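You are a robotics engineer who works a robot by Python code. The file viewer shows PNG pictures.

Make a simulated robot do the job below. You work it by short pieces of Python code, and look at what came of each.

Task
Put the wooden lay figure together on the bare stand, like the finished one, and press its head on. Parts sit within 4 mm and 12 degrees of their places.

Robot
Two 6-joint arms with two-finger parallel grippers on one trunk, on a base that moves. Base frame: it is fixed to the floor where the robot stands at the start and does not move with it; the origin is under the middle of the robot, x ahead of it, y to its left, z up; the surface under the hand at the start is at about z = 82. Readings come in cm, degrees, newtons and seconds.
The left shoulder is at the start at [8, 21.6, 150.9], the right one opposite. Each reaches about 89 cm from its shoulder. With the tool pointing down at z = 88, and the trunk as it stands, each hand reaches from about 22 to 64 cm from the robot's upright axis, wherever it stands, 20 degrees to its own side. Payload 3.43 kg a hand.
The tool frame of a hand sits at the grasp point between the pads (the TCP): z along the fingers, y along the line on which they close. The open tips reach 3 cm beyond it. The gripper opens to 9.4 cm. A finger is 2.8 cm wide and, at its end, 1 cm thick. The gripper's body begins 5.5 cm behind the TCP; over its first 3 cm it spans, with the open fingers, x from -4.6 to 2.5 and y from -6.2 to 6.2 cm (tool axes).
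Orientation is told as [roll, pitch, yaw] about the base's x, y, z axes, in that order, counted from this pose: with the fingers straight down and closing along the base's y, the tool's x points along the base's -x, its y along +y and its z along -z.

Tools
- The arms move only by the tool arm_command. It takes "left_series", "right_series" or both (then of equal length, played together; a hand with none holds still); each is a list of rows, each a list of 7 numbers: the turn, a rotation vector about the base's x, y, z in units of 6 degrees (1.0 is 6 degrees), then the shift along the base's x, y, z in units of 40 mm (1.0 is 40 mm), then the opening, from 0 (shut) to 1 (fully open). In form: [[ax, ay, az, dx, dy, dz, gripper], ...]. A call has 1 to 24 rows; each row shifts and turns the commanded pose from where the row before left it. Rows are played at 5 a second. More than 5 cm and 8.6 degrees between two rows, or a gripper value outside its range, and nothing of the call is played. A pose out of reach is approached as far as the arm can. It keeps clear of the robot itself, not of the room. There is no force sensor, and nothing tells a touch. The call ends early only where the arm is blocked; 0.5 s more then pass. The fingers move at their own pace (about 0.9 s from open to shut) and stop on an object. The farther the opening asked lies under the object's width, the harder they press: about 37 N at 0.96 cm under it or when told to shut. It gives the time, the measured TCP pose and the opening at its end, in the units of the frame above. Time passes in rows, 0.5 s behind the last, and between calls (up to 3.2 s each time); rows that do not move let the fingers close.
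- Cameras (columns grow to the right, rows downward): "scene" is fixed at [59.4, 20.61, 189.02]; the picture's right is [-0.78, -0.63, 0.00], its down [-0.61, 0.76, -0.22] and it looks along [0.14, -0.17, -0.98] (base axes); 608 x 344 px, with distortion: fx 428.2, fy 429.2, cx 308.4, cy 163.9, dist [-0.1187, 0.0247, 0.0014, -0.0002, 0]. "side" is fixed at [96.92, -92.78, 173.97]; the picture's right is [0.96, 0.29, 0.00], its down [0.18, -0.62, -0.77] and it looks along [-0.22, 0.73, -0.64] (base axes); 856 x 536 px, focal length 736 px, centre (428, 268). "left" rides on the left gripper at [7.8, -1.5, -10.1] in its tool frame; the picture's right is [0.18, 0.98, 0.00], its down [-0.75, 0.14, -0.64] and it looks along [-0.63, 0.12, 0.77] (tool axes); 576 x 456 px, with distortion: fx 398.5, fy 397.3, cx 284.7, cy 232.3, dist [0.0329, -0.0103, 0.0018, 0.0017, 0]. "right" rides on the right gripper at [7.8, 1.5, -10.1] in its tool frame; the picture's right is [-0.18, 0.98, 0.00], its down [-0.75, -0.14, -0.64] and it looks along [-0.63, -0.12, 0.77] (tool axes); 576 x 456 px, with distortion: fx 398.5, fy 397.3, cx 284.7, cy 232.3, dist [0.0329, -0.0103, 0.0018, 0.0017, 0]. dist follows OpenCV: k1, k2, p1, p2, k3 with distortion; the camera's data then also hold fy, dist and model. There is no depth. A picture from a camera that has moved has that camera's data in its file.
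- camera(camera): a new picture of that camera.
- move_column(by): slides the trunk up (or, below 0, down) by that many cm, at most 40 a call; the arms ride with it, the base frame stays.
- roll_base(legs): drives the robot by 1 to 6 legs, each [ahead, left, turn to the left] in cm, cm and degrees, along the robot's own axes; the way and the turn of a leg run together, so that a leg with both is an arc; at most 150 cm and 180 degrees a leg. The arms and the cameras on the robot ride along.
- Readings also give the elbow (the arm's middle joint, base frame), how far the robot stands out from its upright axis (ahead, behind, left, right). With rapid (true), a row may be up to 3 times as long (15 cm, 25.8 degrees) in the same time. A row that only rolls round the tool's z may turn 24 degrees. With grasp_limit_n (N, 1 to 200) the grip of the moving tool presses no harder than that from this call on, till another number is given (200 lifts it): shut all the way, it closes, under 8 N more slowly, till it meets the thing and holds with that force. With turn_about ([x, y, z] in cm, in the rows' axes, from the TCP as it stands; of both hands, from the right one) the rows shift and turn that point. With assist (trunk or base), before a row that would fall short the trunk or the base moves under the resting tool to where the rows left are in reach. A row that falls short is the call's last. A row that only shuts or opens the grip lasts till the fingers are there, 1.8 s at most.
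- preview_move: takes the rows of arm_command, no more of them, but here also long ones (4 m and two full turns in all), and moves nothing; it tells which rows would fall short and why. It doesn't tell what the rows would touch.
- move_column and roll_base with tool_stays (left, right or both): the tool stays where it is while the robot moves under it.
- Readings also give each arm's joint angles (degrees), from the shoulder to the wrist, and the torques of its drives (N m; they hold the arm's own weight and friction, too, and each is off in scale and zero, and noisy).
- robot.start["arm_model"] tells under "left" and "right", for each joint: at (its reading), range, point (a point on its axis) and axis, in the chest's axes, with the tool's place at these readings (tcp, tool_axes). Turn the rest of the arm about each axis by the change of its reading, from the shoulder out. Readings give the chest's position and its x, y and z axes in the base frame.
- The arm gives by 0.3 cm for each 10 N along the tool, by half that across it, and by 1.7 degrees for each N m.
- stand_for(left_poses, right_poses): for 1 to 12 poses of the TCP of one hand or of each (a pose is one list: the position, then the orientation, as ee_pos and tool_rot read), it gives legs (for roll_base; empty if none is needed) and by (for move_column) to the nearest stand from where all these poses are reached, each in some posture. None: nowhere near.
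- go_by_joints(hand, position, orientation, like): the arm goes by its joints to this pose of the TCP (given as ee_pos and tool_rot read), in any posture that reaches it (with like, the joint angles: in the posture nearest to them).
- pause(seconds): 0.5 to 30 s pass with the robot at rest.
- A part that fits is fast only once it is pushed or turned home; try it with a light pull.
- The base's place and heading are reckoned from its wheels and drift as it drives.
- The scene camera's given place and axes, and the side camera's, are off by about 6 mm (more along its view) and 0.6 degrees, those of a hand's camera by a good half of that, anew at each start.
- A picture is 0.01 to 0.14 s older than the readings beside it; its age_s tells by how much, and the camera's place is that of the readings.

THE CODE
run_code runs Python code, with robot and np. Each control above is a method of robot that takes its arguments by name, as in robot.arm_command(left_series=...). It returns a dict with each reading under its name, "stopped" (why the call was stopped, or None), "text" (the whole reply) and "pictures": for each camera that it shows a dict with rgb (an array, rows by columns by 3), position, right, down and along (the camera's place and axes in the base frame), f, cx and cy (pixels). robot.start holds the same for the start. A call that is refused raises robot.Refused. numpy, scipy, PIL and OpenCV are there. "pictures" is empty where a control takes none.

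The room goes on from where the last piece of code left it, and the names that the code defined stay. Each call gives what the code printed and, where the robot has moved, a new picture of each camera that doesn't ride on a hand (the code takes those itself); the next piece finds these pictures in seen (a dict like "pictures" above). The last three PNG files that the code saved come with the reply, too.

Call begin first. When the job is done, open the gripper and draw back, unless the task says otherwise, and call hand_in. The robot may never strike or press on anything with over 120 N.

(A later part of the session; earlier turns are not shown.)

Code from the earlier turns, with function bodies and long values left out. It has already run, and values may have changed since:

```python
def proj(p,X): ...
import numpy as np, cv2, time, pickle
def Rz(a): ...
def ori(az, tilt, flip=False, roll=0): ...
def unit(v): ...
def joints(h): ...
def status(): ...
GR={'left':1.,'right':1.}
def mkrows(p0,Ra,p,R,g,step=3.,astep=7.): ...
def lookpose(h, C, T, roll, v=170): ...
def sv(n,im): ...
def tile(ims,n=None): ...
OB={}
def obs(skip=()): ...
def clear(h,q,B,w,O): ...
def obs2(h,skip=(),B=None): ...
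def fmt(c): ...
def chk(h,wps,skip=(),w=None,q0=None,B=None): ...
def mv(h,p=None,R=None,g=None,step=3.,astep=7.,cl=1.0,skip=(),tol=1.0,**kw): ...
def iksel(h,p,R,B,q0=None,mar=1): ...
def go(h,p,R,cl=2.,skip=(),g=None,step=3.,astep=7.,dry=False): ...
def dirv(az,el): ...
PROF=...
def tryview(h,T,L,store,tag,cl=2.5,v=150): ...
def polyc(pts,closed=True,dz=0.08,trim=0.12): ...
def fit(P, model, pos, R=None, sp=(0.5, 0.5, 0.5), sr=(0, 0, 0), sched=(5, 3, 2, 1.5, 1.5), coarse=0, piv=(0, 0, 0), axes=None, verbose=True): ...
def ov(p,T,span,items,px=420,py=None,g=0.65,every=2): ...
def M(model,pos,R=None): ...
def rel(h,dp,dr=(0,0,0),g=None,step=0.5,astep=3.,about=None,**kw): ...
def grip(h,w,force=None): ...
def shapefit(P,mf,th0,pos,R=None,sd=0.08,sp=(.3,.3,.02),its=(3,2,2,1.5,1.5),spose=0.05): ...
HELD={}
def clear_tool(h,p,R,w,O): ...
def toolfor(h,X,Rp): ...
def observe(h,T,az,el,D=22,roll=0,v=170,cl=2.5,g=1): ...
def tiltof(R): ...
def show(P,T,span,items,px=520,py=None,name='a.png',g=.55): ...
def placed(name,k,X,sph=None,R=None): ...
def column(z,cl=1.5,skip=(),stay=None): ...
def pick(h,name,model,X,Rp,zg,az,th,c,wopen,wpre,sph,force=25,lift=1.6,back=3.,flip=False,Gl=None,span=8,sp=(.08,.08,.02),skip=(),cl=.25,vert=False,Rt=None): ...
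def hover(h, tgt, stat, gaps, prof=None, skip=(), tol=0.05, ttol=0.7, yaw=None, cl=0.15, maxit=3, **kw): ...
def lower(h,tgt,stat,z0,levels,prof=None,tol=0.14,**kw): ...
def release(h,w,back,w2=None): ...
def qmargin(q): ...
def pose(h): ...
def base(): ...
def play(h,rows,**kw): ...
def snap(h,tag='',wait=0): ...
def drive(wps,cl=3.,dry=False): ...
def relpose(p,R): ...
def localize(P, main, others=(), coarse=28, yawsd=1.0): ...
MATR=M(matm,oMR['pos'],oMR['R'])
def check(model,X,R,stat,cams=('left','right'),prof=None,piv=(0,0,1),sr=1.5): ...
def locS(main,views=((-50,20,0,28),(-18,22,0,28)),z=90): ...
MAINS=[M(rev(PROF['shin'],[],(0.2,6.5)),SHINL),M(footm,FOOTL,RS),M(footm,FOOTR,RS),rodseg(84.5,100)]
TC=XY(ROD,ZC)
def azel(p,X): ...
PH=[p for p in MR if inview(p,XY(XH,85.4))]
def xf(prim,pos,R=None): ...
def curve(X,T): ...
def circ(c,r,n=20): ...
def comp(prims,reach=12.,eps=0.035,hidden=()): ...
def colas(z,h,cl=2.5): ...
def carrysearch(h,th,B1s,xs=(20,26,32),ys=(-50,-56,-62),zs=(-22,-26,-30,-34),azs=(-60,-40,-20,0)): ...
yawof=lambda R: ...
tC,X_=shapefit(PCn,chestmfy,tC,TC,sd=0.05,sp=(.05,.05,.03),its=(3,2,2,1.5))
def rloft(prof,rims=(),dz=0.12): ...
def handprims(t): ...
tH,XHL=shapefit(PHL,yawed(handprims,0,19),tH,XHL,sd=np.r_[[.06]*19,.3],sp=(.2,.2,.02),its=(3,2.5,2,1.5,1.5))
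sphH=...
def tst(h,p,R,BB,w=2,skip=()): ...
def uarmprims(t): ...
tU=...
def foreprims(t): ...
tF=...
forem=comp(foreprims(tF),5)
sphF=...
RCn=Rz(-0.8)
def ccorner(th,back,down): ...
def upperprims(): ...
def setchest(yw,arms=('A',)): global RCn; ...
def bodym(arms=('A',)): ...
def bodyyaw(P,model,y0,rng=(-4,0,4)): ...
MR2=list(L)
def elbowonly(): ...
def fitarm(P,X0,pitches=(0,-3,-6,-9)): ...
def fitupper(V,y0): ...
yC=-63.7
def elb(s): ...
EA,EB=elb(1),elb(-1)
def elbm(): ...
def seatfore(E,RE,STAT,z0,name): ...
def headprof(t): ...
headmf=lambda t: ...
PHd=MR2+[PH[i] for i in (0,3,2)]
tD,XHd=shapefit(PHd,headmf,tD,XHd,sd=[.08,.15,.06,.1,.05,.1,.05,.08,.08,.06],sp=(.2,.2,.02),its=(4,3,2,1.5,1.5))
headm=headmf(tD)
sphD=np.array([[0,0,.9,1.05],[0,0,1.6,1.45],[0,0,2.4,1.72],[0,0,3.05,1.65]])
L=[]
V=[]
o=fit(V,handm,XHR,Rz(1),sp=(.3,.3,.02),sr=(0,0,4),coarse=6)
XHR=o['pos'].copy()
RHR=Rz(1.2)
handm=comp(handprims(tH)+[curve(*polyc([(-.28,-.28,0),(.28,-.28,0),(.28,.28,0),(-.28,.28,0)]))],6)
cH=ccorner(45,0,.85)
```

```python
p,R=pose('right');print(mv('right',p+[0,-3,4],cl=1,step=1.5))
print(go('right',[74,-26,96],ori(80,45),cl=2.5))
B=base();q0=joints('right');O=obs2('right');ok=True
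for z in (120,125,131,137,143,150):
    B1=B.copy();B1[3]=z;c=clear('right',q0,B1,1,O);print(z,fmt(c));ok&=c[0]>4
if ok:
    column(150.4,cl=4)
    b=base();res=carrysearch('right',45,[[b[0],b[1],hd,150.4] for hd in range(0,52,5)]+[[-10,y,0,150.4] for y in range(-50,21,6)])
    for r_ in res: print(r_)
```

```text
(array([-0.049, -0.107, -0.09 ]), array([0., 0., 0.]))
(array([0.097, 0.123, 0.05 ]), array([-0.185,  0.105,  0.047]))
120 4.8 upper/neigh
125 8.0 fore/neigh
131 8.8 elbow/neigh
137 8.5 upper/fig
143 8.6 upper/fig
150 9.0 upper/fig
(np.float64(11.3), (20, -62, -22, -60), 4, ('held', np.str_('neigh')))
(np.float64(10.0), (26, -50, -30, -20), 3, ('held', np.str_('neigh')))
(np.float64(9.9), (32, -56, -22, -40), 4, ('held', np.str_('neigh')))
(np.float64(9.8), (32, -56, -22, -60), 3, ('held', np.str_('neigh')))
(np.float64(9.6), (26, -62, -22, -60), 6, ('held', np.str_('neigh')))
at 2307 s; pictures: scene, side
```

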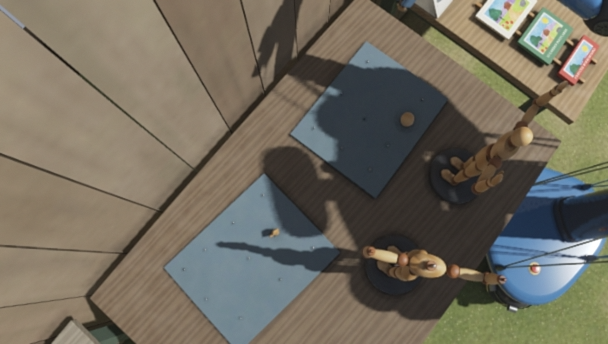

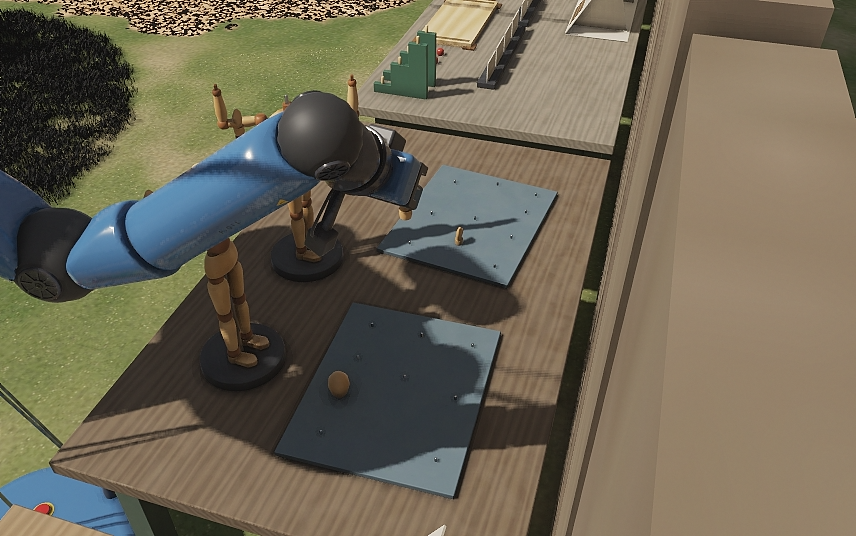

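```python
print(go('right',*relpose([26,-62,-22],ori(-60,45)),cl=3,step=2.5))
s_=seen['side'];im=s_['rgb'].copy()
for f_ in np.linspace(0,2*np.pi,60):
    u=proj(s_,np.array([-21+38*np.cos(f_),16+38*np.sin(f_),0])).ravel();cv2.circle(im,(int(u[0]),int(u[1])),2,(255,0,0),-1)
sv('a.png',im[:420,:420])
b=base();drive([(b[0],b[1],0),(-12,-45,0),(-12,16,0)]);status()
```

```text
(array([ 0.205, -0.13 ,  0.18 ]), array([-0.273, -0.361, -0.128]))
drive clearance (np.float64(4.181518593811532), 'base', 'legs')
base [-13.206  15.045   1.039 150.28 ] []
left [ 2.77 67.94 98.03] [ 0.  -0.1 77.9] w 9.4 q [  82.8   -4.3    0.   109.5    0.  -105.1   -3. ]
right [ 12.85 -48.43 128.35] [ -0.3 -45.3 -61.8] w 0.87 q [  68.7   14.2    0.   139.3    6.3 -108.5   -4.2]
base [-13.206  15.045   1.039 150.28 ] [-11.5, 14.61, -1.9] t 2320.4
at 2320 s; pictures: scene, side, a.png
```

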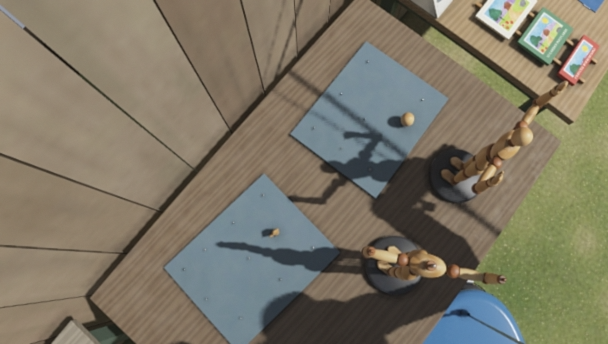

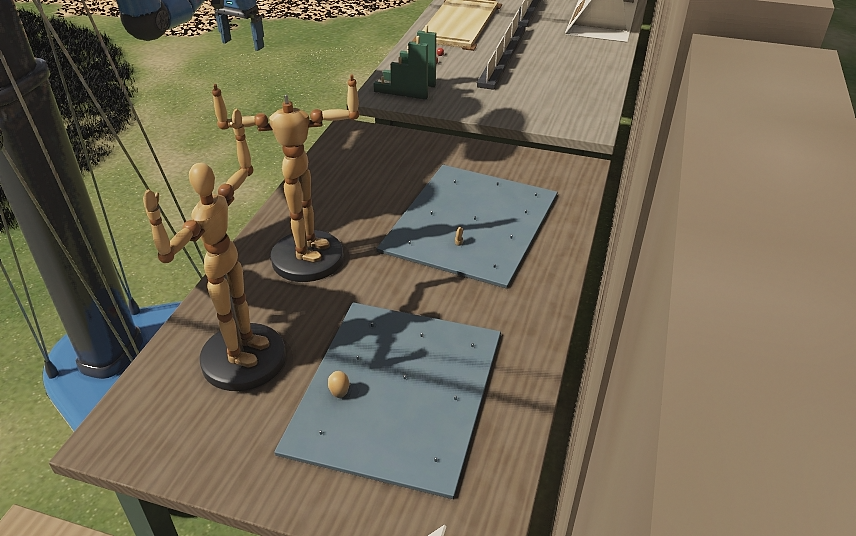

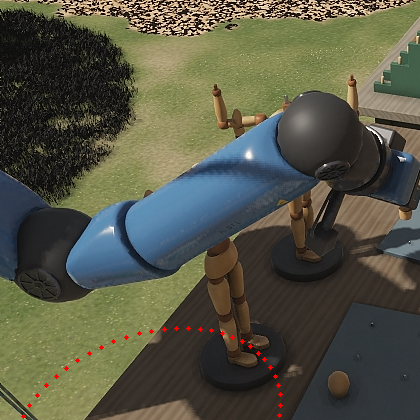

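```python
drive([(-21,16,0)])
L=locS(MAINS,views=((-65,22,0,30),(-38,22,0,30)));status()
```

```text
drive clearance (np.float64(29.459038314807373), 'base', 'legs')
base [-20.911  16.107   0.036 150.15 ] []
  coarse [0.787 0.072] inl 0.54 n 469
  coarse [0.64  0.276] inl 0.57 n 475
  tri z err -0.027774899767663896
  yaw 0.4485951890753567 inl 0.52 n 666
drift [-0.79  -0.201  0.   ] yaw 0.33307285062220643 inl 0.56 sd [0.009 0.01  0.047]
left [32.96 14.36 98.57] [  8.2 -39.1 -54.9] w 9.4 q [-20.    0.1   0.   97.   13.8 -59.7 -31.9]
right [  4.06 -47.54 128.38] [ -0.3 -45.3 -62.9] w 0.87 q [  68.7   14.2    0.   139.3    6.3 -108.5   -4.2]
base [-20.073  16.654  -0.297 150.15 ] [-18.79, 15.59, -3.0] t 2336.8
at 2337 s; pictures: scene, side
```

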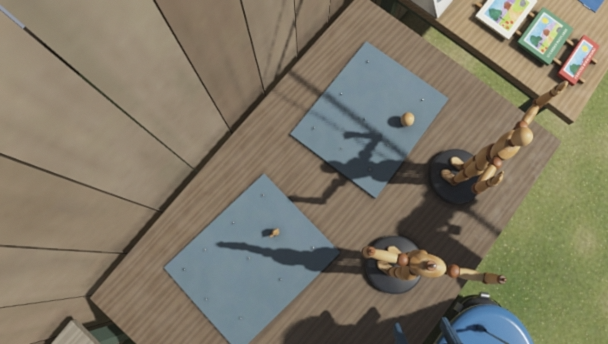

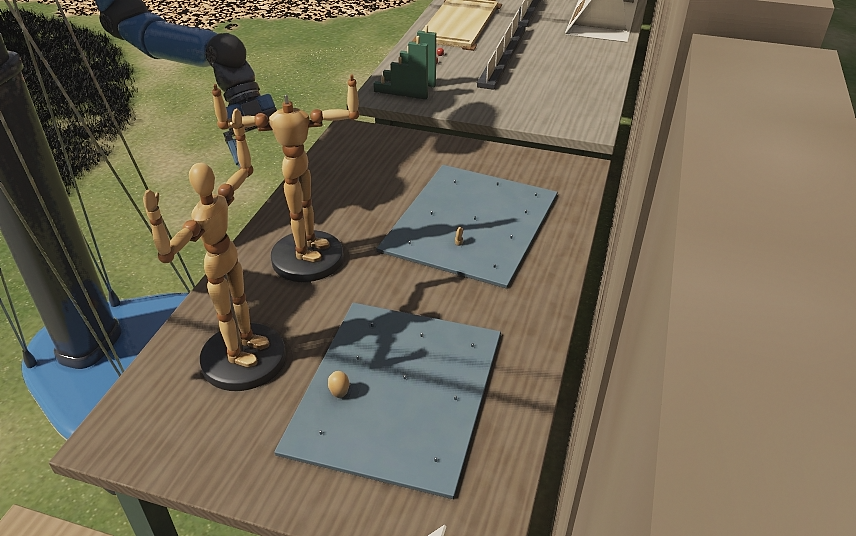

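```python
V=[];tryview('left',EB+[0,0,4.5],[(-108,2,0,21),(-20,2,0,20),(-64,0,0,21)],V,'chk',2)
def crease(w,z0,z1):
    def sil(C):
        s=np.sign(C[:2]);z=np.linspace(z0,z1,10)
        if min(abs(C[0]),abs(C[1]))/max(abs(C[0]),abs(C[1]))<.4: return np.zeros((0,3)),np.zeros((0,3))
        return np.c_[0*z+s[0]*w,0*z+s[1]*w,z],np.tile([0,0,1.],(10,1))
    return sil,(lambda X,e:np.zeros(X.shape[:-1],bool))
forec=comp(foreprims(tF)+[crease(tF[9]-.012,tF[8]+.1,tF[10]-.22)],5)
pegc=comp([foreprims(tF)[2],crease(tF[9]-.012,tF[8]+.1,tF[10]-.22)],5,hidden=foreprims(tF)[:2])
def fitfore(V,E,y):
    o=fit(V,forem,E,Rz(y),sp=(.3,.3,.15),sr=(2,2,0),piv=(0,0,3),coarse=6);print('offset',o['pos']-E,'tilt',tiltof(o['R']))
    ys=[]
    for p in V:
        r_=[fit(p,pegc,o['pos'],Rz(d)@o['R'],sp=(.1,.1,.05),sr=(0,0,8),piv=(0,0,6),verbose=False,sched=(1.5,1.2,1,1)) for d in (-6,0,6)]
        print('  peg yaw',azel(p,E)[0],[(round(yawof(x['R']),1),round(x['inl'],2),round(x['sd'][5],1)) for x in r_])
    return o
oB=fitfore(V,EB,yC)
sv('a.png',tile([ov(p,oB['pos']+[0,0,5.6],3,[M(forec,oB['pos'],oB['R'])],450,450) for p in V],3))
```

```text
fit [ 32.99    3.26  113.505] dx [-0.024  0.115  0.059  0.676 -0.895] sd [0.005 0.006 0.004 0.168 0.156] inl 0.88 n 652
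offset [0.023 0.151 0.06 ] tilt [ 0.676 -0.895]
  peg yaw -108 [(np.float64(-71.1), 0.71, np.float64(4.7)), (np.float64(-56.8), 0.88, np.float64(3.9)), (np.float64(-54.8), 0.88, np.float64(3.7))]
  peg yaw -20 [(np.float64(-64.3), 1.0, np.float64(3.6)), (np.float64(-63.1), 1.0, np.float64(3.3)), (np.float64(-62.0), 1.0, np.float64(3.4))]
  peg yaw -64 [(np.float64(-69.9), 0.58, np.float64(7.2)), (np.float64(-63.4), 0.91, np.float64(7.6)), (np.float64(-58.1), 0.54, np.float64(7.2))]
at 2354 s; pictures: scene, side, a.png
```

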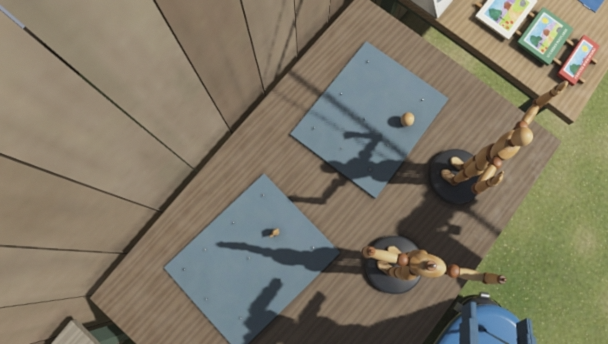

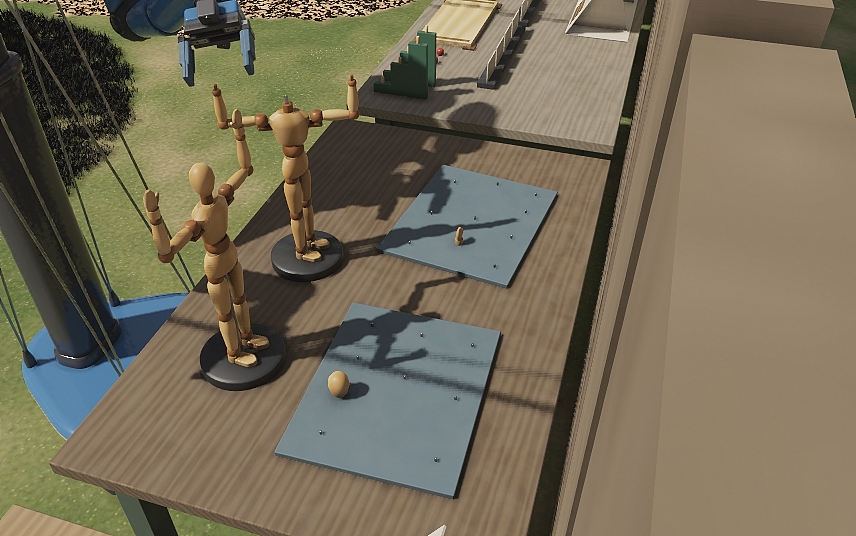

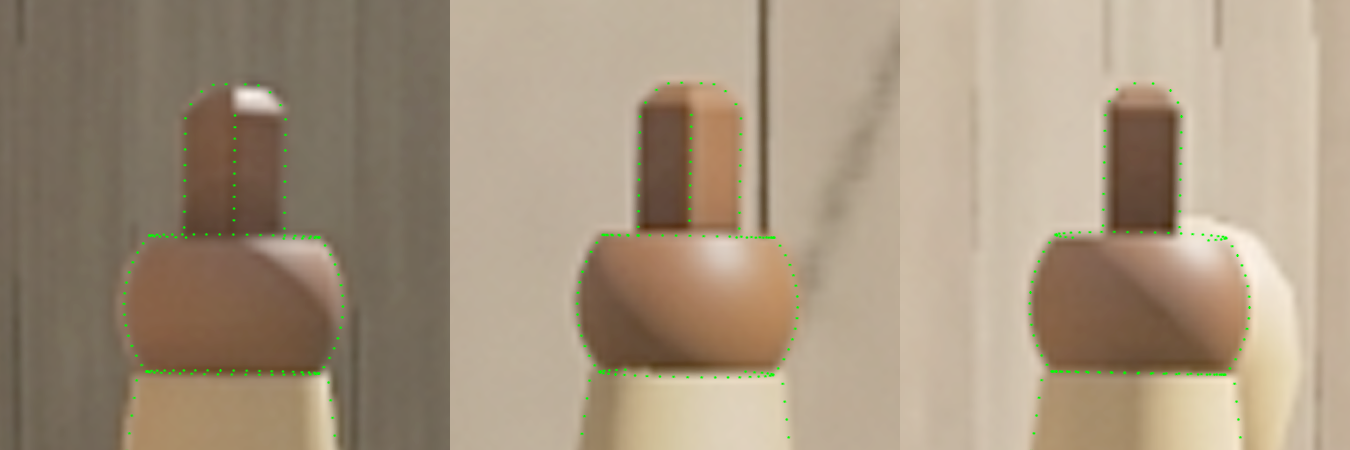

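```python
WBn=oB['pos']+oB['R']@[0,0,tF[8]];placed('foreB',None,oB['pos'],sphF,oB['R'])
wristm=comp([xf(q_,[0,0,-tF[8]]) for q_ in [rloft([(3.2,tF[3]),(tF[4],tF[5])])]+foreprims(tF)[1:3]],5)
STAT=[M(wristm,WBn,oB['R'])];H=HELD['right']
observe('left',WBn+[0,0,1.3],-66,-8,22,cl=2)
p,R=toolfor('right',WBn+[0,0,3.0],Rz(yC))
print(go('right',p,R,cl=1.3))
PROF['hand']=[(0,.65),(.6,.79),(1.24,.78),(1.25,.5),(3.9,.5)]
P,o=hover('right',WBn+[0,0,1.0],STAT,[0.9,0.3],PROF['hand'],skip=('foreB',),sr=(.5,),ttol=1.0)
show(P,WBn+[0,0,1.5],8,[M(H['model'],o['pos'],o['R'])]+STAT,px=650);status()
```

```text
(array([-0.137, -0.045,  0.071]), array([-0.176,  0.056, -0.243]))
  reg right [-0.037  0.085  0.   ] sd [0.011 0.014 0.   ] inl 0.67 n 52
  reg left [-0.006  0.036  0.   ] sd [0.009 0.01  0.   ] inl 0.91 n 139
  view right [0.01  0.002 0.005] inl 0.65 n 93
  view left [-0.062  0.029  0.102] inl 0.80 n 164
offset [ 0.079 -0.039  2.067] tilt [-0.044 -0.03 ] yaw err 0.0
  reg right [-0.063  0.032  0.   ] sd [0.008 0.009 0.   ] inl 0.61 n 111
  reg left [0.003 0.039 0.   ] sd [0.009 0.01  0.   ] inl 0.91 n 139
  view right [-0.     0.016  0.046] inl 0.64 n 98
  view left [0.018 0.012 0.036] inl 0.76 n 164
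offset [ 0.041 -0.049  0.92 ] tilt [ 0.002 -0.102] yaw err 0.0
  reg right [-0.068  0.036  0.   ] sd [0.007 0.009 0.   ] inl 0.76 n 125
  reg left [0.003 0.038 0.   ] sd [0.009 0.01  0.   ] inl 0.89 n 139
  view right [-0.015  0.018 -0.077] inl 0.60 n 101
  view left [0.03  0.011 0.023] inl 0.83 n 166
offset [0.021 0.028 0.246] tilt [-0.036 -0.095] yaw err 0.0
left [ 30.16   8.58 120.62] [ 23.6 -64.8 -94.7] w 9.4 q [-15.    3.8   0.  119.5  47.9 -74.3 -53.1]
right [ 32.41  -0.44 124.98] [ -0.1 -45.1  23.4] w 0.87 q [  -2.8   10.2    0.   135.7   16.6 -102.8  -13.3]
base [-20.064  16.664  -0.297 150.15 ] [-18.79, 15.59, -3.0] t 2366.7
at 2367 s; pictures: scene, side, a.png
```

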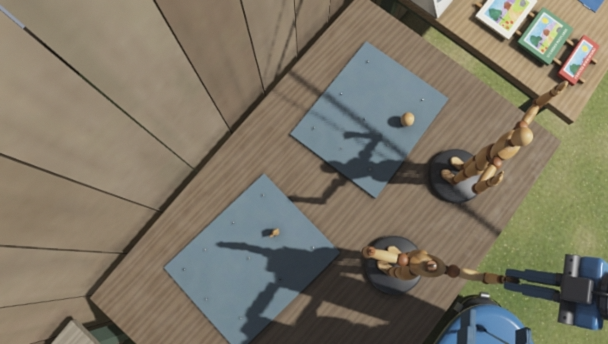

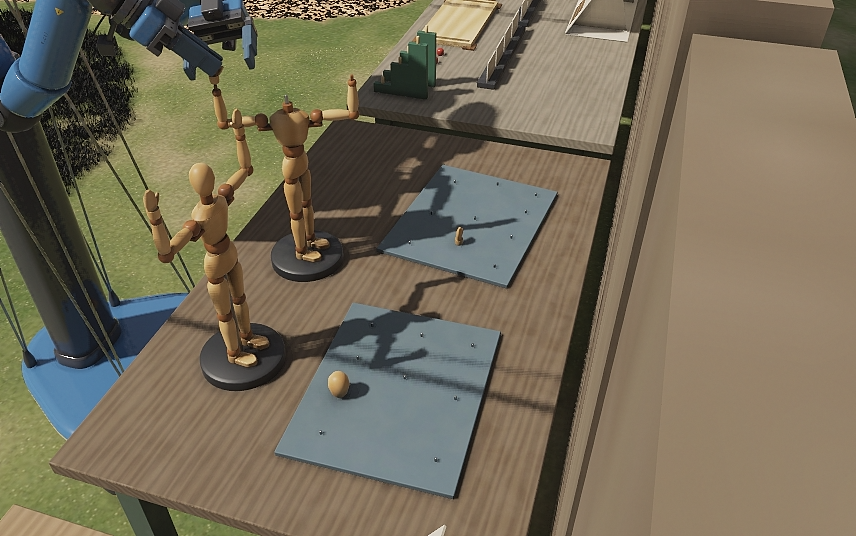

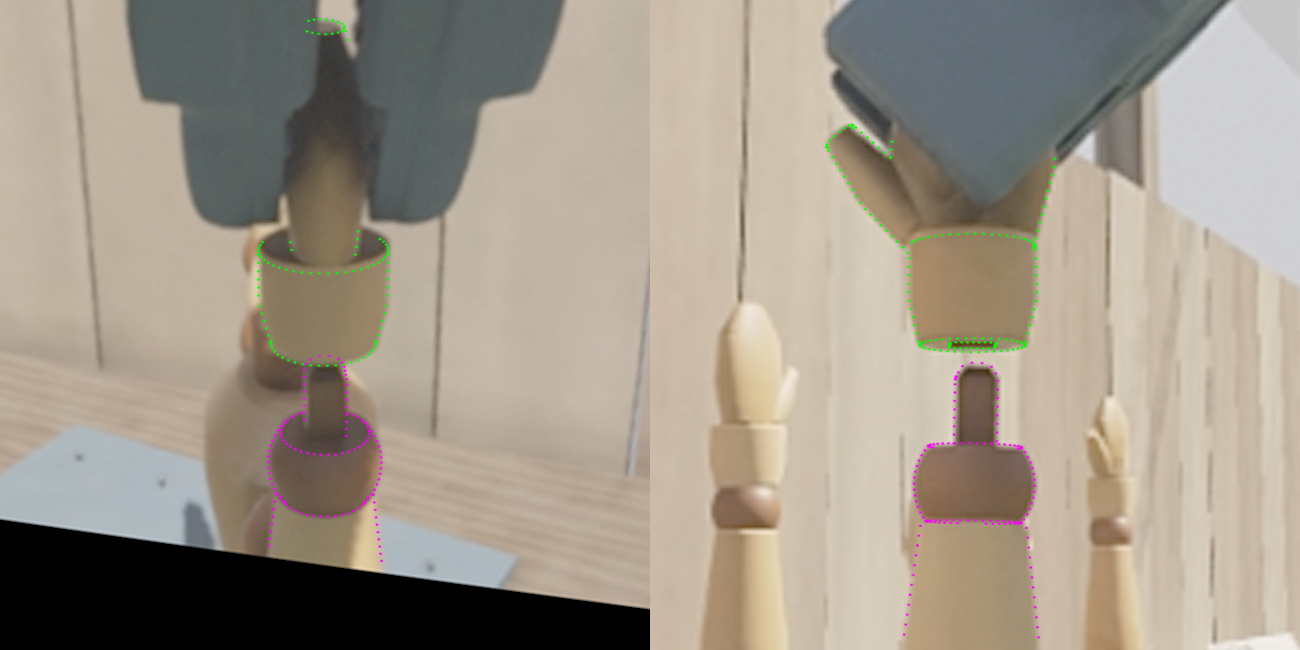

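```python
def seathand(h,W,STAT,z0):
    r0_=P[1]['reg'][2];z=z0
    for lv in (0.75,0.4,0.1):
        P_,o,ok=lower(h,W,STAT,z,[lv],PROF['hand'],ownreg=True,tol=.18,sr=(.5,));z=lv
        dz=P_[1].get('reg',np.zeros(3))[2]-r0_;print('  wrist dz %.3f'%dz)
        if not ok or dz<-.15: return P_,o,False
    return P_,o,True
P,o,ok=seathand('right',WBn,STAT,1.25)
show(P,WBn+[0,0,1.],8,[M(H['model'],o['pos'],o['R'])]+STAT,px=650);print(ok)
```

```text
reg right [-0.069  0.078  0.   ] sd [0.007 0.009 0.   ] inl 0.71 n 119
  reg left [0.004 0.037 0.   ] sd [0.009 0.01  0.   ] inl 0.90 n 129
  view right [-0.001 -0.003 -0.062] inl 0.66 n 96
  view left [-0.031  0.017  0.021] inl 0.72 n 165
level 0.75 offset [ 0.02  -0.036  0.835] tilt [ 0.001 -0.14 ] slip [-0.015 -0.003  0.03 ]
  wrist dz 0.001
  reg right [-0.017  0.052  0.   ] sd [0.007 0.008 0.   ] inl 0.76 n 111
  reg left [0.001 0.031 0.   ] sd [0.01 0.01 0.  ] inl 0.91 n 123
  view right [-0.011 -0.001 -0.1  ] inl 0.57 n 98
  view left [0.007 0.03  0.052] inl 0.76 n 166
level 0.4 offset [-0.001 -0.035  0.506] tilt [-0.067 -0.129] slip [0.013 0.007 0.008]
  wrist dz 0.007
  reg right [-0.074  0.013  0.   ] sd [0.008 0.009 0.   ] inl 0.78 n 89
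  reg left [-0.008  0.033  0.   ] sd [0.01 0.01 0.  ] inl 0.90 n 117
  view right [-0.002  0.    -0.064] inl 0.67 n 103
  view left [ 0.011  0.012 -0.001] inl 0.73 n 168
level 0.1 offset [0.008 0.002 0.142] tilt [-0.037 -0.134] slip [ 0.011  0.001 -0.004]
  wrist dz 0.005
True
at 2374 s; pictures: scene, side, a.png
```

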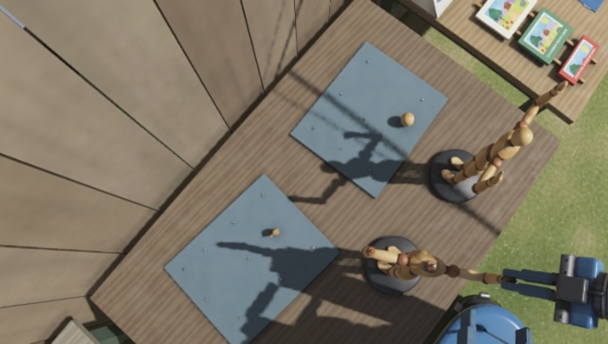

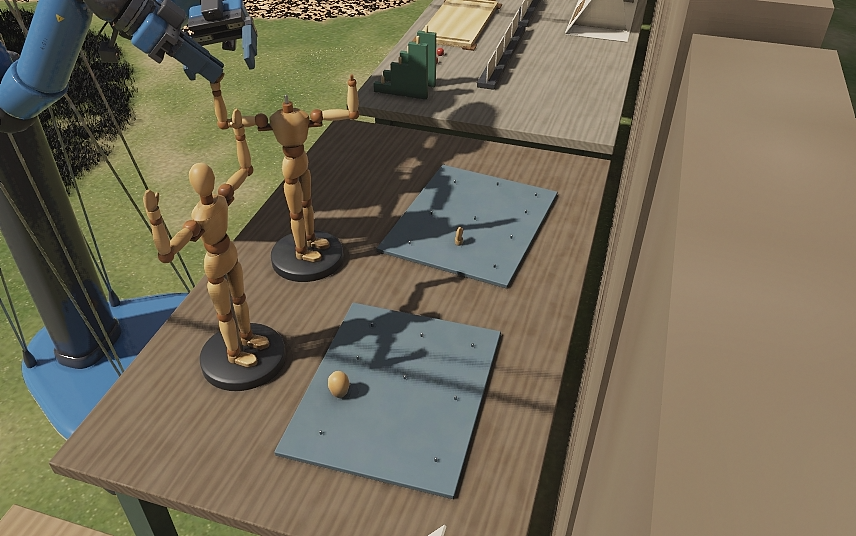

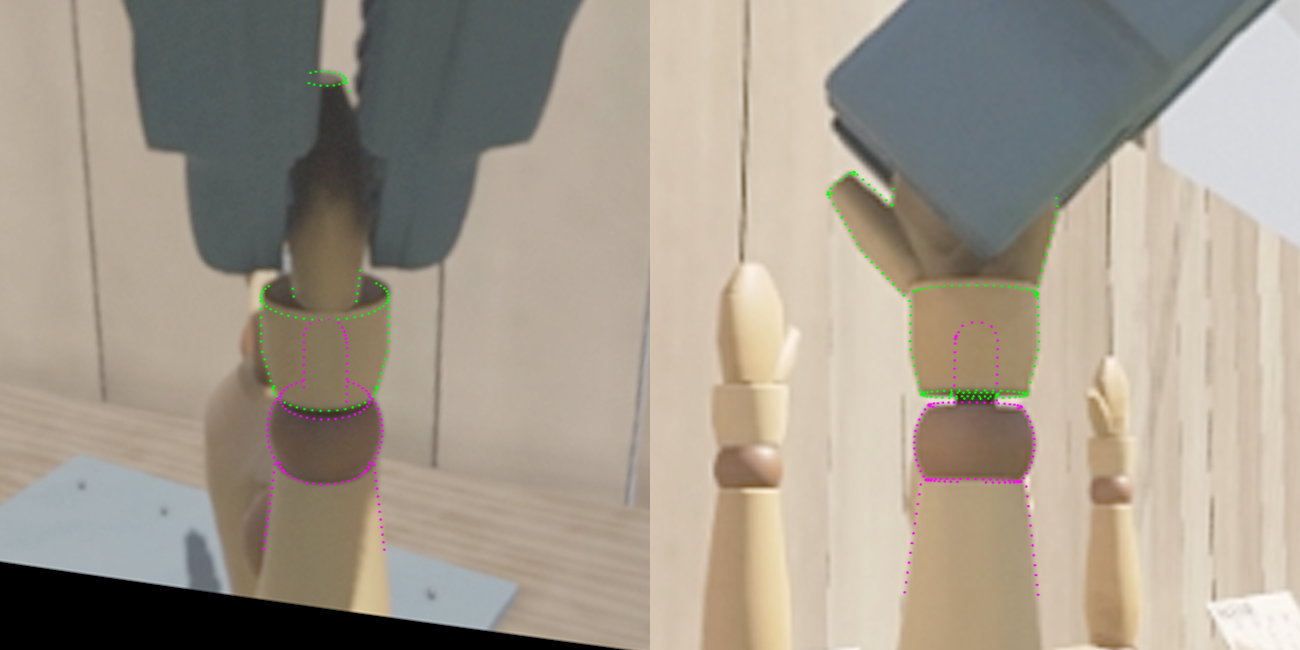

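```python
rel('right',[0,0,-0.09],step=.1)
R=pose('right')[1];u=-R[:,2];uh=unit(u*[1,1,0])
Hh=release('right',2.6,[u*1.0,uh*3+[0,0,.8]])
placed('handB',None,WBn,sphH,Rz(yC));OB.pop('handR',None)
P,o=check(handm,WBn,Rz(yC),STAT,prof=PROF['hand'],piv=(0,0,1.3))
show(P,WBn+[0,0,1.],8,[M(handm,o['pos'],o['R'])]+STAT,px=650);status()
```

```text
reg left [-0.001  0.042  0.   ] sd [0.01  0.009 0.   ] inl 0.92 n 113
  reg right [-0.03   0.059  0.   ] sd [0.011 0.014 0.   ] inl 0.70 n 79
  view left [0.068 0.039 1.485] inl 0.72 n 208
  view right [ 0.035 -0.032  0.054] inl 0.72 n 160
placed offset [-0.014 -0.043  0.009] tilt [ 0.628 -1.341]
left [ 30.16   8.58 120.62] [ 23.8 -64.8 -94.7] w 9.4 q [-15.    3.8   0.  119.5  47.9 -74.3 -53.1]
right [ 28.9   -2.12 125.28] [ -0.3 -45.   23.4] w 2.58 q [   0.4    6.5    0.   141.9   19.1 -105.7  -14.2]
base [-20.064  16.664  -0.297 150.15 ] [-18.79, 15.59, -3.0] t 2380.2
at 2380 s; pictures: scene, side, a.png
```

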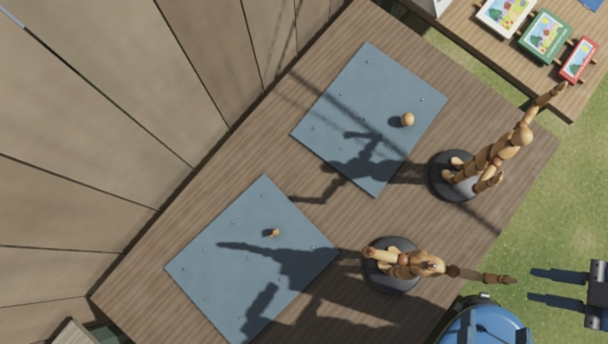

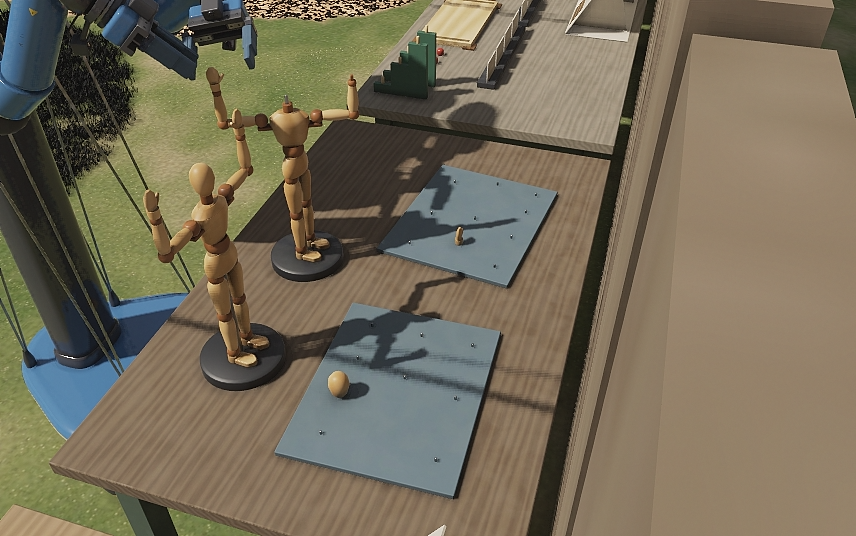

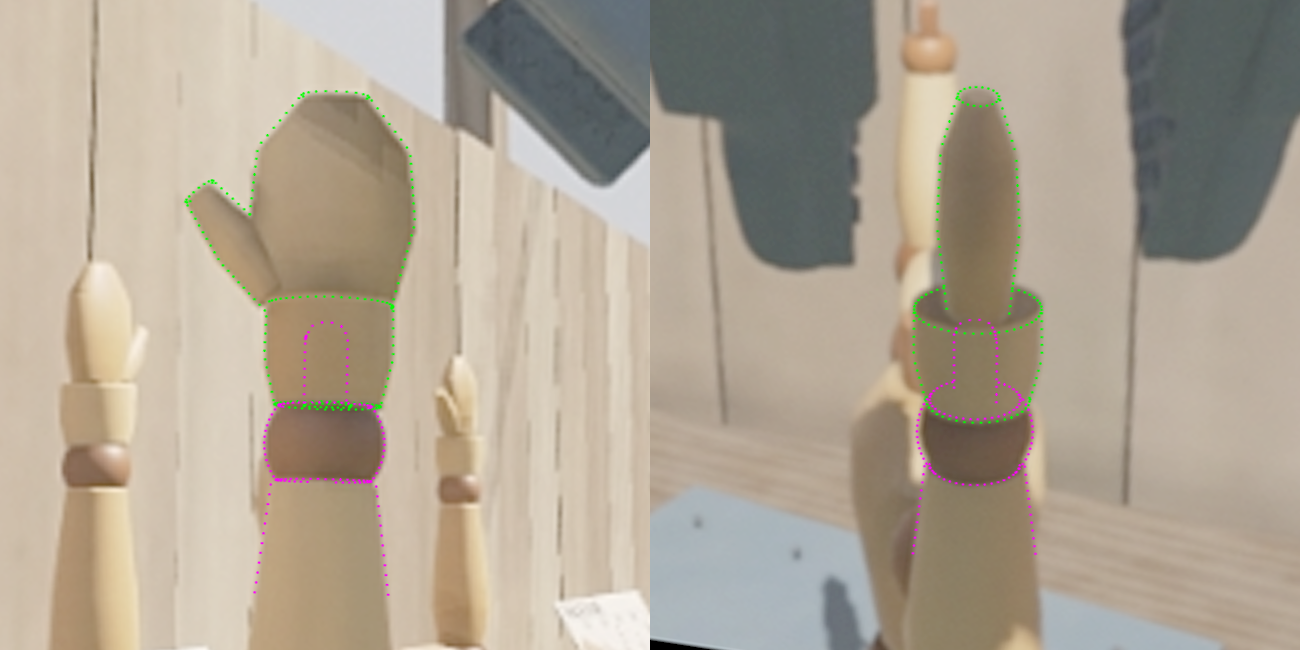

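```python
def setupper(yw,hands=('B',)):
    setchest(yw,('A','B'))
    for k,s in (('A',1),('B',-1)):
        E=TC+RCn@[0,s*(tC[19]+tU[0]),tC[17]+tU[5]];placed('fore'+k,None,E,sphF)
        if k in hands: placed('hand'+k,None,E+[0,0,tF[8]],sphH,Rz(yw+(0 if s<0 else 180)))
def pushpose(yw,az,th=80,gap=0.):
    al=yw+270;C=TC+np.array([0,0,tC[17]+tU[3]])+(tC[19]+tU[0])*dirv(al,0);v=al-90
    n=np.clip(v,az,az+90);f=dirv(az,0);l=dirv(az+90,0)
    K=C-(1.02+gap)*dirv(n,0)+f*.5*np.clip((v-az-90)/15,0,1)+l*.9*np.clip((az+5-v)/10,0,1)+[0,0,.3]
    R=ori(az,th);return K-l*1.0-R@np.array([-1.4,0,3]),R
print(dirv(30,0));b=base()
for th in (70,80):
  for yw in (-63.7,-80,-100,-120,-140,-160,-180.8):
    setupper(yw);p,R=pushpose(yw,8,th)
    print(th,yw,p,tst('right',p,R,b),[fmt(c) for c in sorted(clear_tool('right',p,R,0,obs()))[:4]])
setupper(yC)
```

```text
[ 0.866  0.5   -0.   ]
70 -63.7 [ 30.477   0.72  112.822] (23, '16.8 arm/column') ['0.0 tip+/uarmB', '1.0 tip-/uarmB', '1.2 fin+/foreB', '1.9 fin-/foreB']
70 -80 [ 29.078   3.617 112.822] (22, '17.3 fore/handB') ['0.0 tip+/uarmB', '1.0 tip-/uarmB', '1.6 fin+/foreB', '2.3 fin-/foreB']
70 -100 [ 28.693   7.426 112.822] (23, '17.7 fore/handB') ['0.1 tip+/uarmB', '1.0 tip-/uarmB', '1.9 fin+/foreB', '2.5 fin-/foreB']
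70 -120 [ 29.664  11.129 112.822] (26, '17.1 arm/column') ['0.1 tip+/uarmB', '0.9 tip-/uarmB', '2.2 fin+/foreB', '2.7 fin-/foreB']
70 -140 [ 31.844  14.278 112.822] (31, '16.7 arm/column') ['0.1 tip+/uarmB', '0.8 tip-/uarmB', '2.5 fin+/foreB', '2.8 fin-/foreB']
70 -160 [ 34.968  16.491 112.822] (35, '16.4 arm/column') ['0.1 tip+/uarmB', '0.5 tip-/uarmB', '2.6 fin+/foreB', '2.8 fin-/foreB']
70 -180.8 [ 38.699  18.25  112.822] (34, '16.7 arm/column') ['0.1 tip+/uarmB', '0.1 tip-/uarmB', '2.5 fin-/uarmB', '2.6 fin+/foreB']
80 -63.7 [ 30.576   0.734 112.254] (8, '16.6 arm/column') ['0.0 tip+/uarmB', '1.0 tip-/uarmB', '1.3 fin+/uarmB', '2.0 fin-/uarmB']
80 -80 [ 29.178   3.631 112.254] (9, '18.1 arm/column') ['0.0 tip+/uarmB', '1.0 tip-/uarmB', '1.7 fin+/uarmB', '2.4 fin-/uarmB']
80 -100 [ 28.793   7.44  112.254] (15, '18.2 arm/column') ['0.0 tip+/uarmB', '1.0 tip-/uarmB', '2.1 fin+/uarmB', '2.6 fin-/uarmB']
80 -120 [ 29.764  11.143 112.254] (20, '17.1 arm/column') ['0.0 tip+/uarmB', '0.9 tip-/uarmB', '2.4 fin+/uarmB', '2.8 fin-/uarmB']
80 -140 [ 31.943  14.292 112.254] (23, '16.2 arm/column') ['0.1 tip+/uarmB', '0.8 tip-/uarmB', '2.6 fin+/uarmB', '2.9 fin-/uarmB']
80 -160 [ 35.067  16.505 112.254] (23, '16.1 arm/column') ['0.1 tip+/uarmB', '0.5 tip-/uarmB', '2.7 fin+/uarmB', '2.9 fin-/uarmB']
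80 -180.8 [ 38.798  18.264 112.254] (22, '16.4 arm/column') ['0.1 tip+/uarmB', '0.1 tip-/uarmB', '2.5 fin-/uarmB', '2.8 fin+/uarmB']
at 2380 s; pictures: none, as the robot has not moved
```

```python
observe('left',TC+[0,0,8],-88,10,40,cl=2.5);status()
grip('right',0.0,10)
pf=lambda yw,az,gap=0.:pushpose(yw,az,75,gap)
p,R=pf(yC,8,2.0)
print(go('right',p-R[:,2]*3,R,cl=2.0));print(mv('right',*pf(yC,8,1.0),cl=.6,step=1.0))
print(mv('right',*pf(yC,8,0.1),cl=None,step=.3))
def arc2(h,y0,y1,az=8,dy=2.):
    rows=[];p0,R0=pose(h)
    for y in np.linspace(y0,y1,int(np.ceil(abs(y1-y0)/dy))+1)[1:]:
        p,R=pf(y,az);rows+=mkrows(p0,R0,p,R,GR[h],1.0,5);p0,R0=p,R
    r=play(h,rows)
    if r.get('stopped') or 'out of reach' in r['text']: print(r['text'][:400]);raise RuntimeError('arc')
def fullprims(hands=('B',)):
    Pm=upperprims()
    for k,s in (('A',1),('B',-1)):
        R_=Rz(0 if s>0 else 180);S=np.array([0,s*tC[19],tC[17]]);E=S+R_@[0,tU[0],tU[5]]
        Pm+=[xf(q_,S,R_) for q_ in uarmprims(tU)]+[xf(q_,E) for q_ in foreprims(tF)[:3]]
        if k in hands: Pm+=[xf(q_,E+[0,0,tF[8]],Rz(0 if s<0 else 180)) for q_ in handprims(tH)]
    return Pm
bodyAB=bodym(('A','B'));fullB=comp(fullprims(),25)
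arc2('right',yC,-90)
P=[snap('right','t',1.5),snap('left','t')];o=bodyyaw(P[1:],bodyAB,-89,(-2,0,2))
show(P,TC+[0,0,7],28,[M(fullB,o['pos'],o['R'])],px=700,py=550);status()
```

```text
Traceback (most recent call last):
  File "code245", line 1, in <module>
    observe('left',TC+[0,0,8],-88,10,40,cl=2.5);status()
    ~~~~~~~^^^^^^^^^^^^^^^^^^^^^^^^^^^^^^^^^^^^
RuntimeError: no ik
at 2380 s; pictures: none, as the robot has not moved
```

```python
b=base();T=TC+[0,0,7];res=[]
for az in (-95,-88,-80,-70):
  for el in (-10,0,10):
    for D in (34,37,40):
        p,R=lookpose('left',T-dirv(az,el)*D,T,0,170);q=iksel('left',p,R,b)
        if q is None: continue
        cs=[]
        for yw in (-64,-120,-150,-165,-181):
            setupper(yw);cs.append(clear('left',q,b,9.4,obs())[0])
        res.append((az,el,D,round(qmargin(q)),round(min(cs),1)))
setupper(yC);print(res)
```

```text
[(-95, -10, 34, 13, np.float64(7.0)), (-95, -10, 37, 11, np.float64(9.9)), (-95, -10, 40, -5, np.float64(12.6)), (-95, 0, 34, 9, np.float64(7.2)), (-95, 0, 37, 7, np.float64(10.0)), (-95, 0, 40, 6, np.float64(12.7)), (-95, 10, 34, 4, np.float64(7.0)), (-95, 10, 37, 2, np.float64(9.3)), (-88, -10, 34, 15, np.float64(6.7)), (-88, -10, 37, 13, np.float64(9.3)), (-88, -10, 40, 11, np.float64(12.1)), (-88, 0, 34, 11, np.float64(6.8)), (-88, 0, 37, 8, np.float64(9.4)), (-88, 0, 40, 6, np.float64(12.3)), (-88, 10, 34, 5, np.float64(6.2)), (-88, 10, 37, 2, np.float64(8.7)), (-80, -10, 34, 20, np.float64(6.3)), (-80, -10, 37, 17, np.float64(9.1)), (-80, -10, 40, 14, np.float64(11.9)), (-80, 0, 34, 14, np.float64(6.3)), (-80, 0, 37, 11, np.float64(9.2)), (-80, 0, 40, 8, np.float64(12.1)), (-80, 10, 34, 7, np.float64(5.6)), (-80, 10, 37, 4, np.float64(8.3)), (-80, 10, 40, 1, np.float64(11.2)), (-70, -10,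 34, 28, np.float64(6.4)), (-70, -10, 37, 24, np.float64(9.2)), (-70, -10, 40, 21, np.float64(12.0)), (-70, 0, 34, 20, np.float64(6.5)), (-70, 0, 37, 17, np.float64(9.3)), (-70, 0, 40, 13, np.float64(12.2)), (-70, 10, 34, 10, np.float64(5.7)), (-70, 10, 37, 7, np.float64(8.5)), (-70, 10, 40, 4, np.float64(11.3))]
at 2380 s; pictures: none, as the robot has not moved
```

```python
observe('left',TC+[0,0,7],-80,0,36,cl=2.5);status()
grip('right',0.0,10)
pf=lambda yw,az,gap=0.:pushpose(yw,az,75,gap)
p,R=pf(yC,8,2.0)
print(go('right',p-R[:,2]*3,R,cl=2.0));print(mv('right',*pf(yC,8,1.0),cl=.6,step=1.0))
print(mv('right',*pf(yC,8,0.1),cl=None,step=.3))
def arc2(h,y0,y1,az=8,dy=2.):
    rows=[];p0,R0=pose(h)
    for y in np.linspace(y0,y1,int(np.ceil(abs(y1-y0)/dy))+1)[1:]:
        p,R=pf(y,az);rows+=mkrows(p0,R0,p,R,GR[h],1.0,5);p0,R0=p,R
    r=play(h,rows)
    if r.get('stopped') or 'out of reach' in r['text']: print(r['text'][:400]);raise RuntimeError('arc')
def fullprims(hands=('B',)):
    Pm=upperprims()
    for k,s in (('A',1),('B',-1)):
        R_=Rz(0 if s>0 else 180);S=np.array([0,s*tC[19],tC[17]]);E=S+R_@[0,tU[0],tU[5]]
        Pm+=[xf(q_,S,R_) for q_ in uarmprims(tU)]+[xf(q_,E) for q_ in foreprims(tF)[:3]]
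        if k in hands: Pm+=[xf(q_,E+[0,0,tF[8]],Rz(0 if s<0 else 180)) for q_ in handprims(tH)]
    return Pm
bodyAB=bodym(('A','B'));fullB=comp(fullprims(),25)
arc2('right',yC,-90)
P=[snap('right','t',1.5),snap('left','t')];o=bodyyaw(P[1:],bodyAB,-89,(-2,0,2))
show(P,TC+[0,0,7],28,[M(fullB,o['pos'],o['R'])],px=700,py=550);status()
```

```text
left [ 40.7   27.11 116.54] [  17.1  -57.8 -102.7] w 9.4 q [  11.9   23.8    0.    88.4   61.7 -102.6  -81.9]
right [ 28.92  -1.92 125.19] [ -0.2 -44.9  23.5] w 2.58 q [   0.4    6.5    0.   141.9   19.1 -105.7  -14.2]
base [-19.948  16.76   -0.297 150.3  ] [-18.79, 15.59, -3.0] t 2382.2
(array([ 0.113, -0.089, -0.112]), array([-0.307, -0.047,  0.084]))
(array([-0.041,  0.178, -0.056]), array([0.18 , 0.428, 0.312]))
(array([0.045, 0.146, 0.134]), array([ 0.105, -0.389, -0.263]))
yaw -88.41 inl 0.72 [-0.039 -0.033 -0.025]
left [ 40.67  27.08 116.55] [  16.9  -57.7 -102.5] w 9.4 q [  11.9   23.8    0.    88.5   61.6 -102.6  -81.9]
right [ 29.35   2.17 112.54] [ -0.8 -74.7   6.3] w 0.02 q [-19.5 -20.6   0.  122.5 -22.3 -29.1  22.4]
base [-20.129  16.571  -0.297 150.13 ] [-18.79, 15.59, -3.0] t 2395.9
at 2396 s; pictures: scene, side, a.png
```

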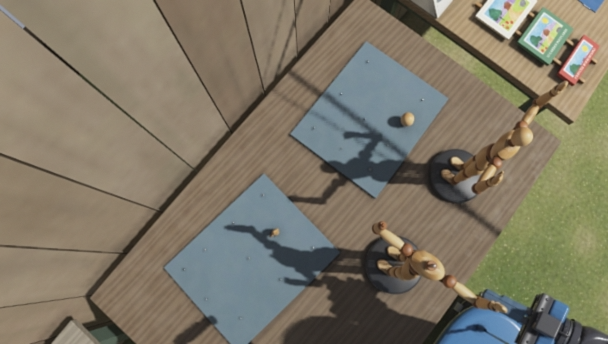

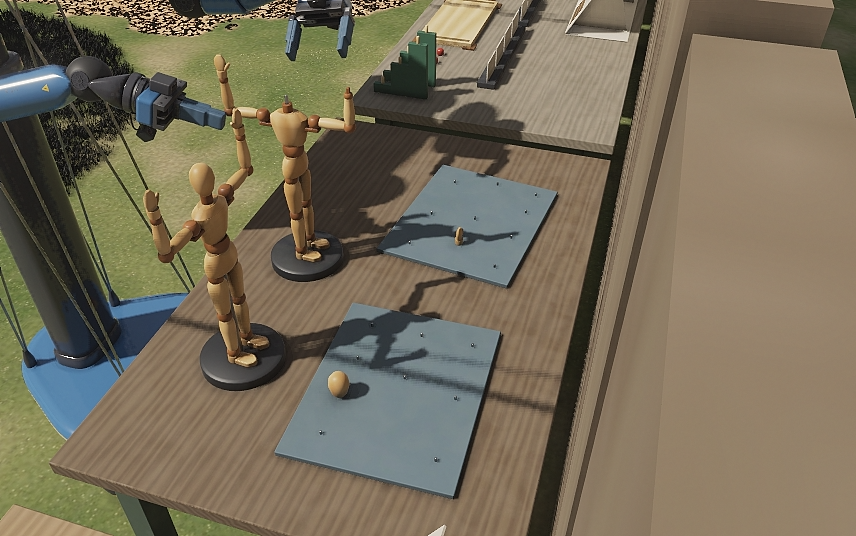

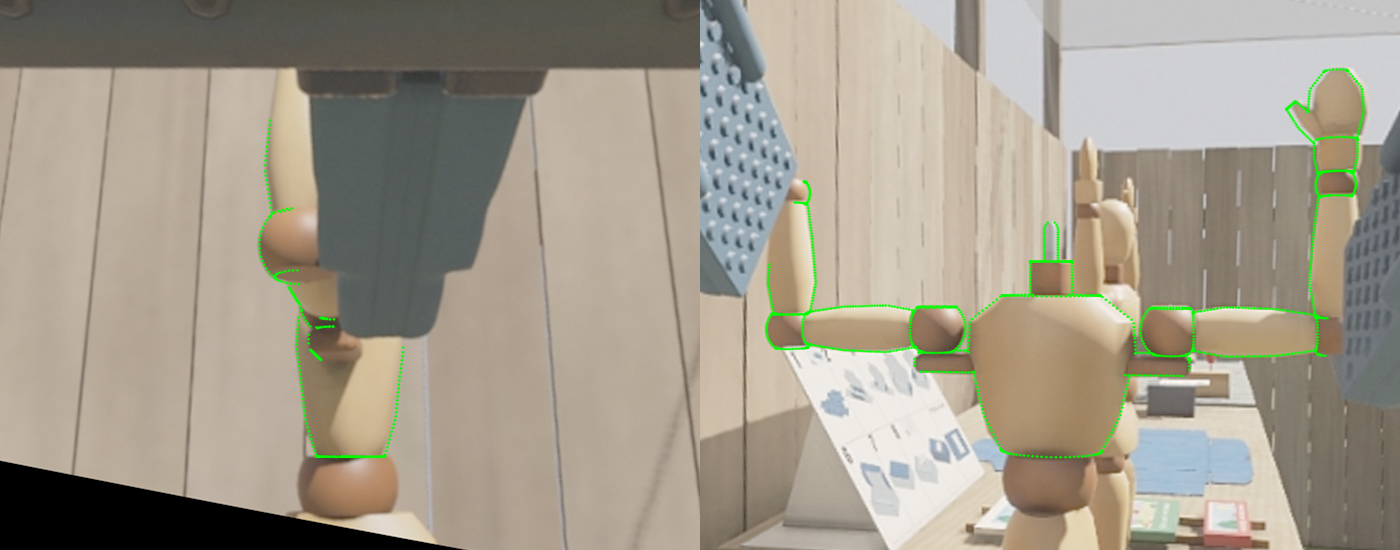

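```python
import inspect
print(status())
P=[snap('right','t',1.5),snap('left','t')]
print([p.keys() for p in P])
```

```text
left [ 40.67  27.08 116.55] [  16.9  -57.7 -102.5] w 9.4 q [  11.9   23.8    0.    88.5   61.6 -102.6  -81.9]
right [ 29.35   2.17 112.54] [ -0.8 -74.7   6.3] w 0.02 q [-19.5 -20.6   0.  122.5 -22.3 -29.1  22.4]
base [-20.129  16.571  -0.297 150.13 ] [-18.79, 15.59, -3.0] t 2395.9
None
[dict_keys(['position', 'right', 'down', 'along', 'f', 'cx', 'cy', 'fy', 'dist', 'model', 'age_s', 'rgb', 'cam', 'tag', 'id', 'base', 'ep', 'tp', 'tR', 'w', 'q', 'fp', 'fR', 'rawpos', 'rawR', 't', 'R', 'tools']), dict_keys(['position', 'right', 'down', 'along', 'f', 'cx', 'cy', 'fy', 'dist', 'model', 'age_s', 'rgb', 'cam', 'tag', 'id', 'base', 'ep', 'tp', 'tR', 'w', 'q', 'fp', 'fR', 'rawpos', 'rawR', 't', 'R', 'tools'])]
at 2397 s; pictures: scene, side
```

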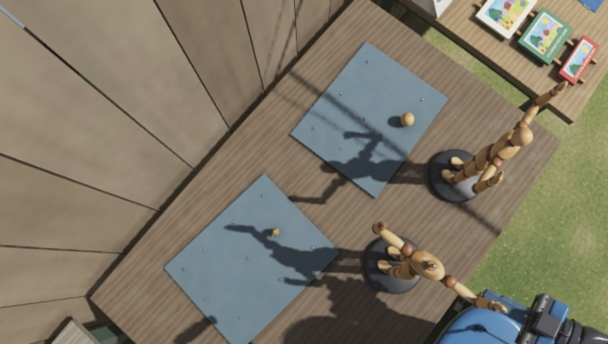

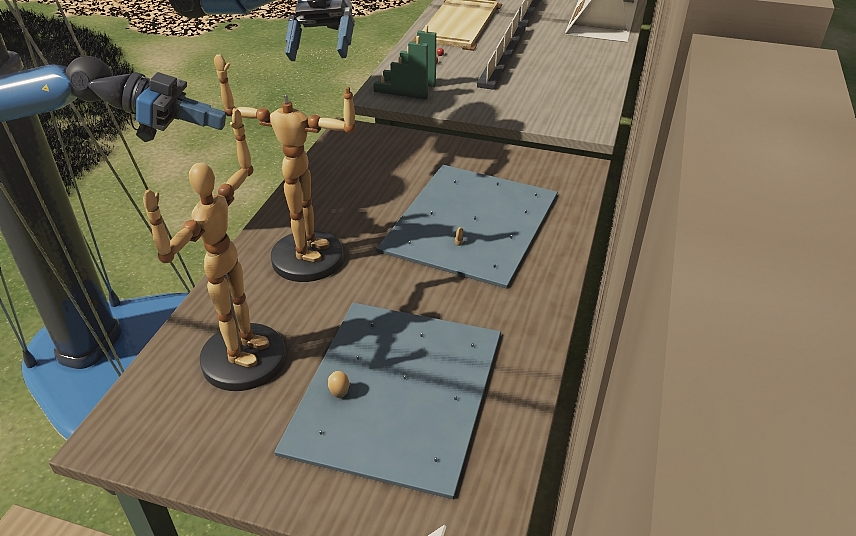

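```python
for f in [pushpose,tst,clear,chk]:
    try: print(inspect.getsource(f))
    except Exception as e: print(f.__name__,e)
for y in (-90,-110,-130,-150,-170,-182):
    p,R=pf(y,8);print(y,np.round(p,2),tst('right',p,R,None) if False else '')
```

```text
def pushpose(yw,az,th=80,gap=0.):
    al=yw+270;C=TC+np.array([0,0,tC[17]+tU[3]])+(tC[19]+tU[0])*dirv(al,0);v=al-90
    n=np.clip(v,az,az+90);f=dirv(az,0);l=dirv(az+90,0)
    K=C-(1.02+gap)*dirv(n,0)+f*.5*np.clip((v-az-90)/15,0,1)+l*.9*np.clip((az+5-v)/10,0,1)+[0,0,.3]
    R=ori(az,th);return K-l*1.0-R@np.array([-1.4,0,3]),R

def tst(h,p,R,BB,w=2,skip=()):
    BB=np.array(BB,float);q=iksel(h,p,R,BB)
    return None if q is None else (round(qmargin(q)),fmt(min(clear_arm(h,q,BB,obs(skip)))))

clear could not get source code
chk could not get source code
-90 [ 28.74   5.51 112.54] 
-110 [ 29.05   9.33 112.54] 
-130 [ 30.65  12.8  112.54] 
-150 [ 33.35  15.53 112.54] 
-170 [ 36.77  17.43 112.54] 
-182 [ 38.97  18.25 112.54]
at 2397 s; pictures: none, as the robot has not moved
```

```python
for y in (-90,-110,-130,-150,-170,-182):
    p,R=pf(y,8);print(y,tst('right',p,R,base()))
print(pose('right')[0],pf(-90,8)[0])
```

```text
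-90 (19, '18.3 arm/column')
-110 (24, '17.7 arm/column')
-130 (28, '16.5 arm/column')
-150 (29, '16.2 arm/column')
-170 (28, '14.5 fore/foreB')
-182 (27, '13.3 fore/foreB')
[ 28.684   5.26  112.54 ] [ 28.741   5.509 112.536]
at 2397 s; pictures: none, as the robot has not moved
```

```python
arc2('right',-90,-130)
P=[snap('right','t',1.5),snap('left','t')];o=bodyyaw(P[1:],bodyAB,-128.5,(-3,0,3))
sv(tile([p['rgb'] for p in P]) if False else np.hstack([p['rgb'] for p in P]),'a.png') if False else None
from PIL import Image
Image.fromarray(np.hstack([p['rgb'] for p in P])).save('a.png')
```

```text
yaw -130.06 inl 0.69 [-0.08  -0.035 -0.016]
at 2403 s; pictures: scene, side, a.png
```

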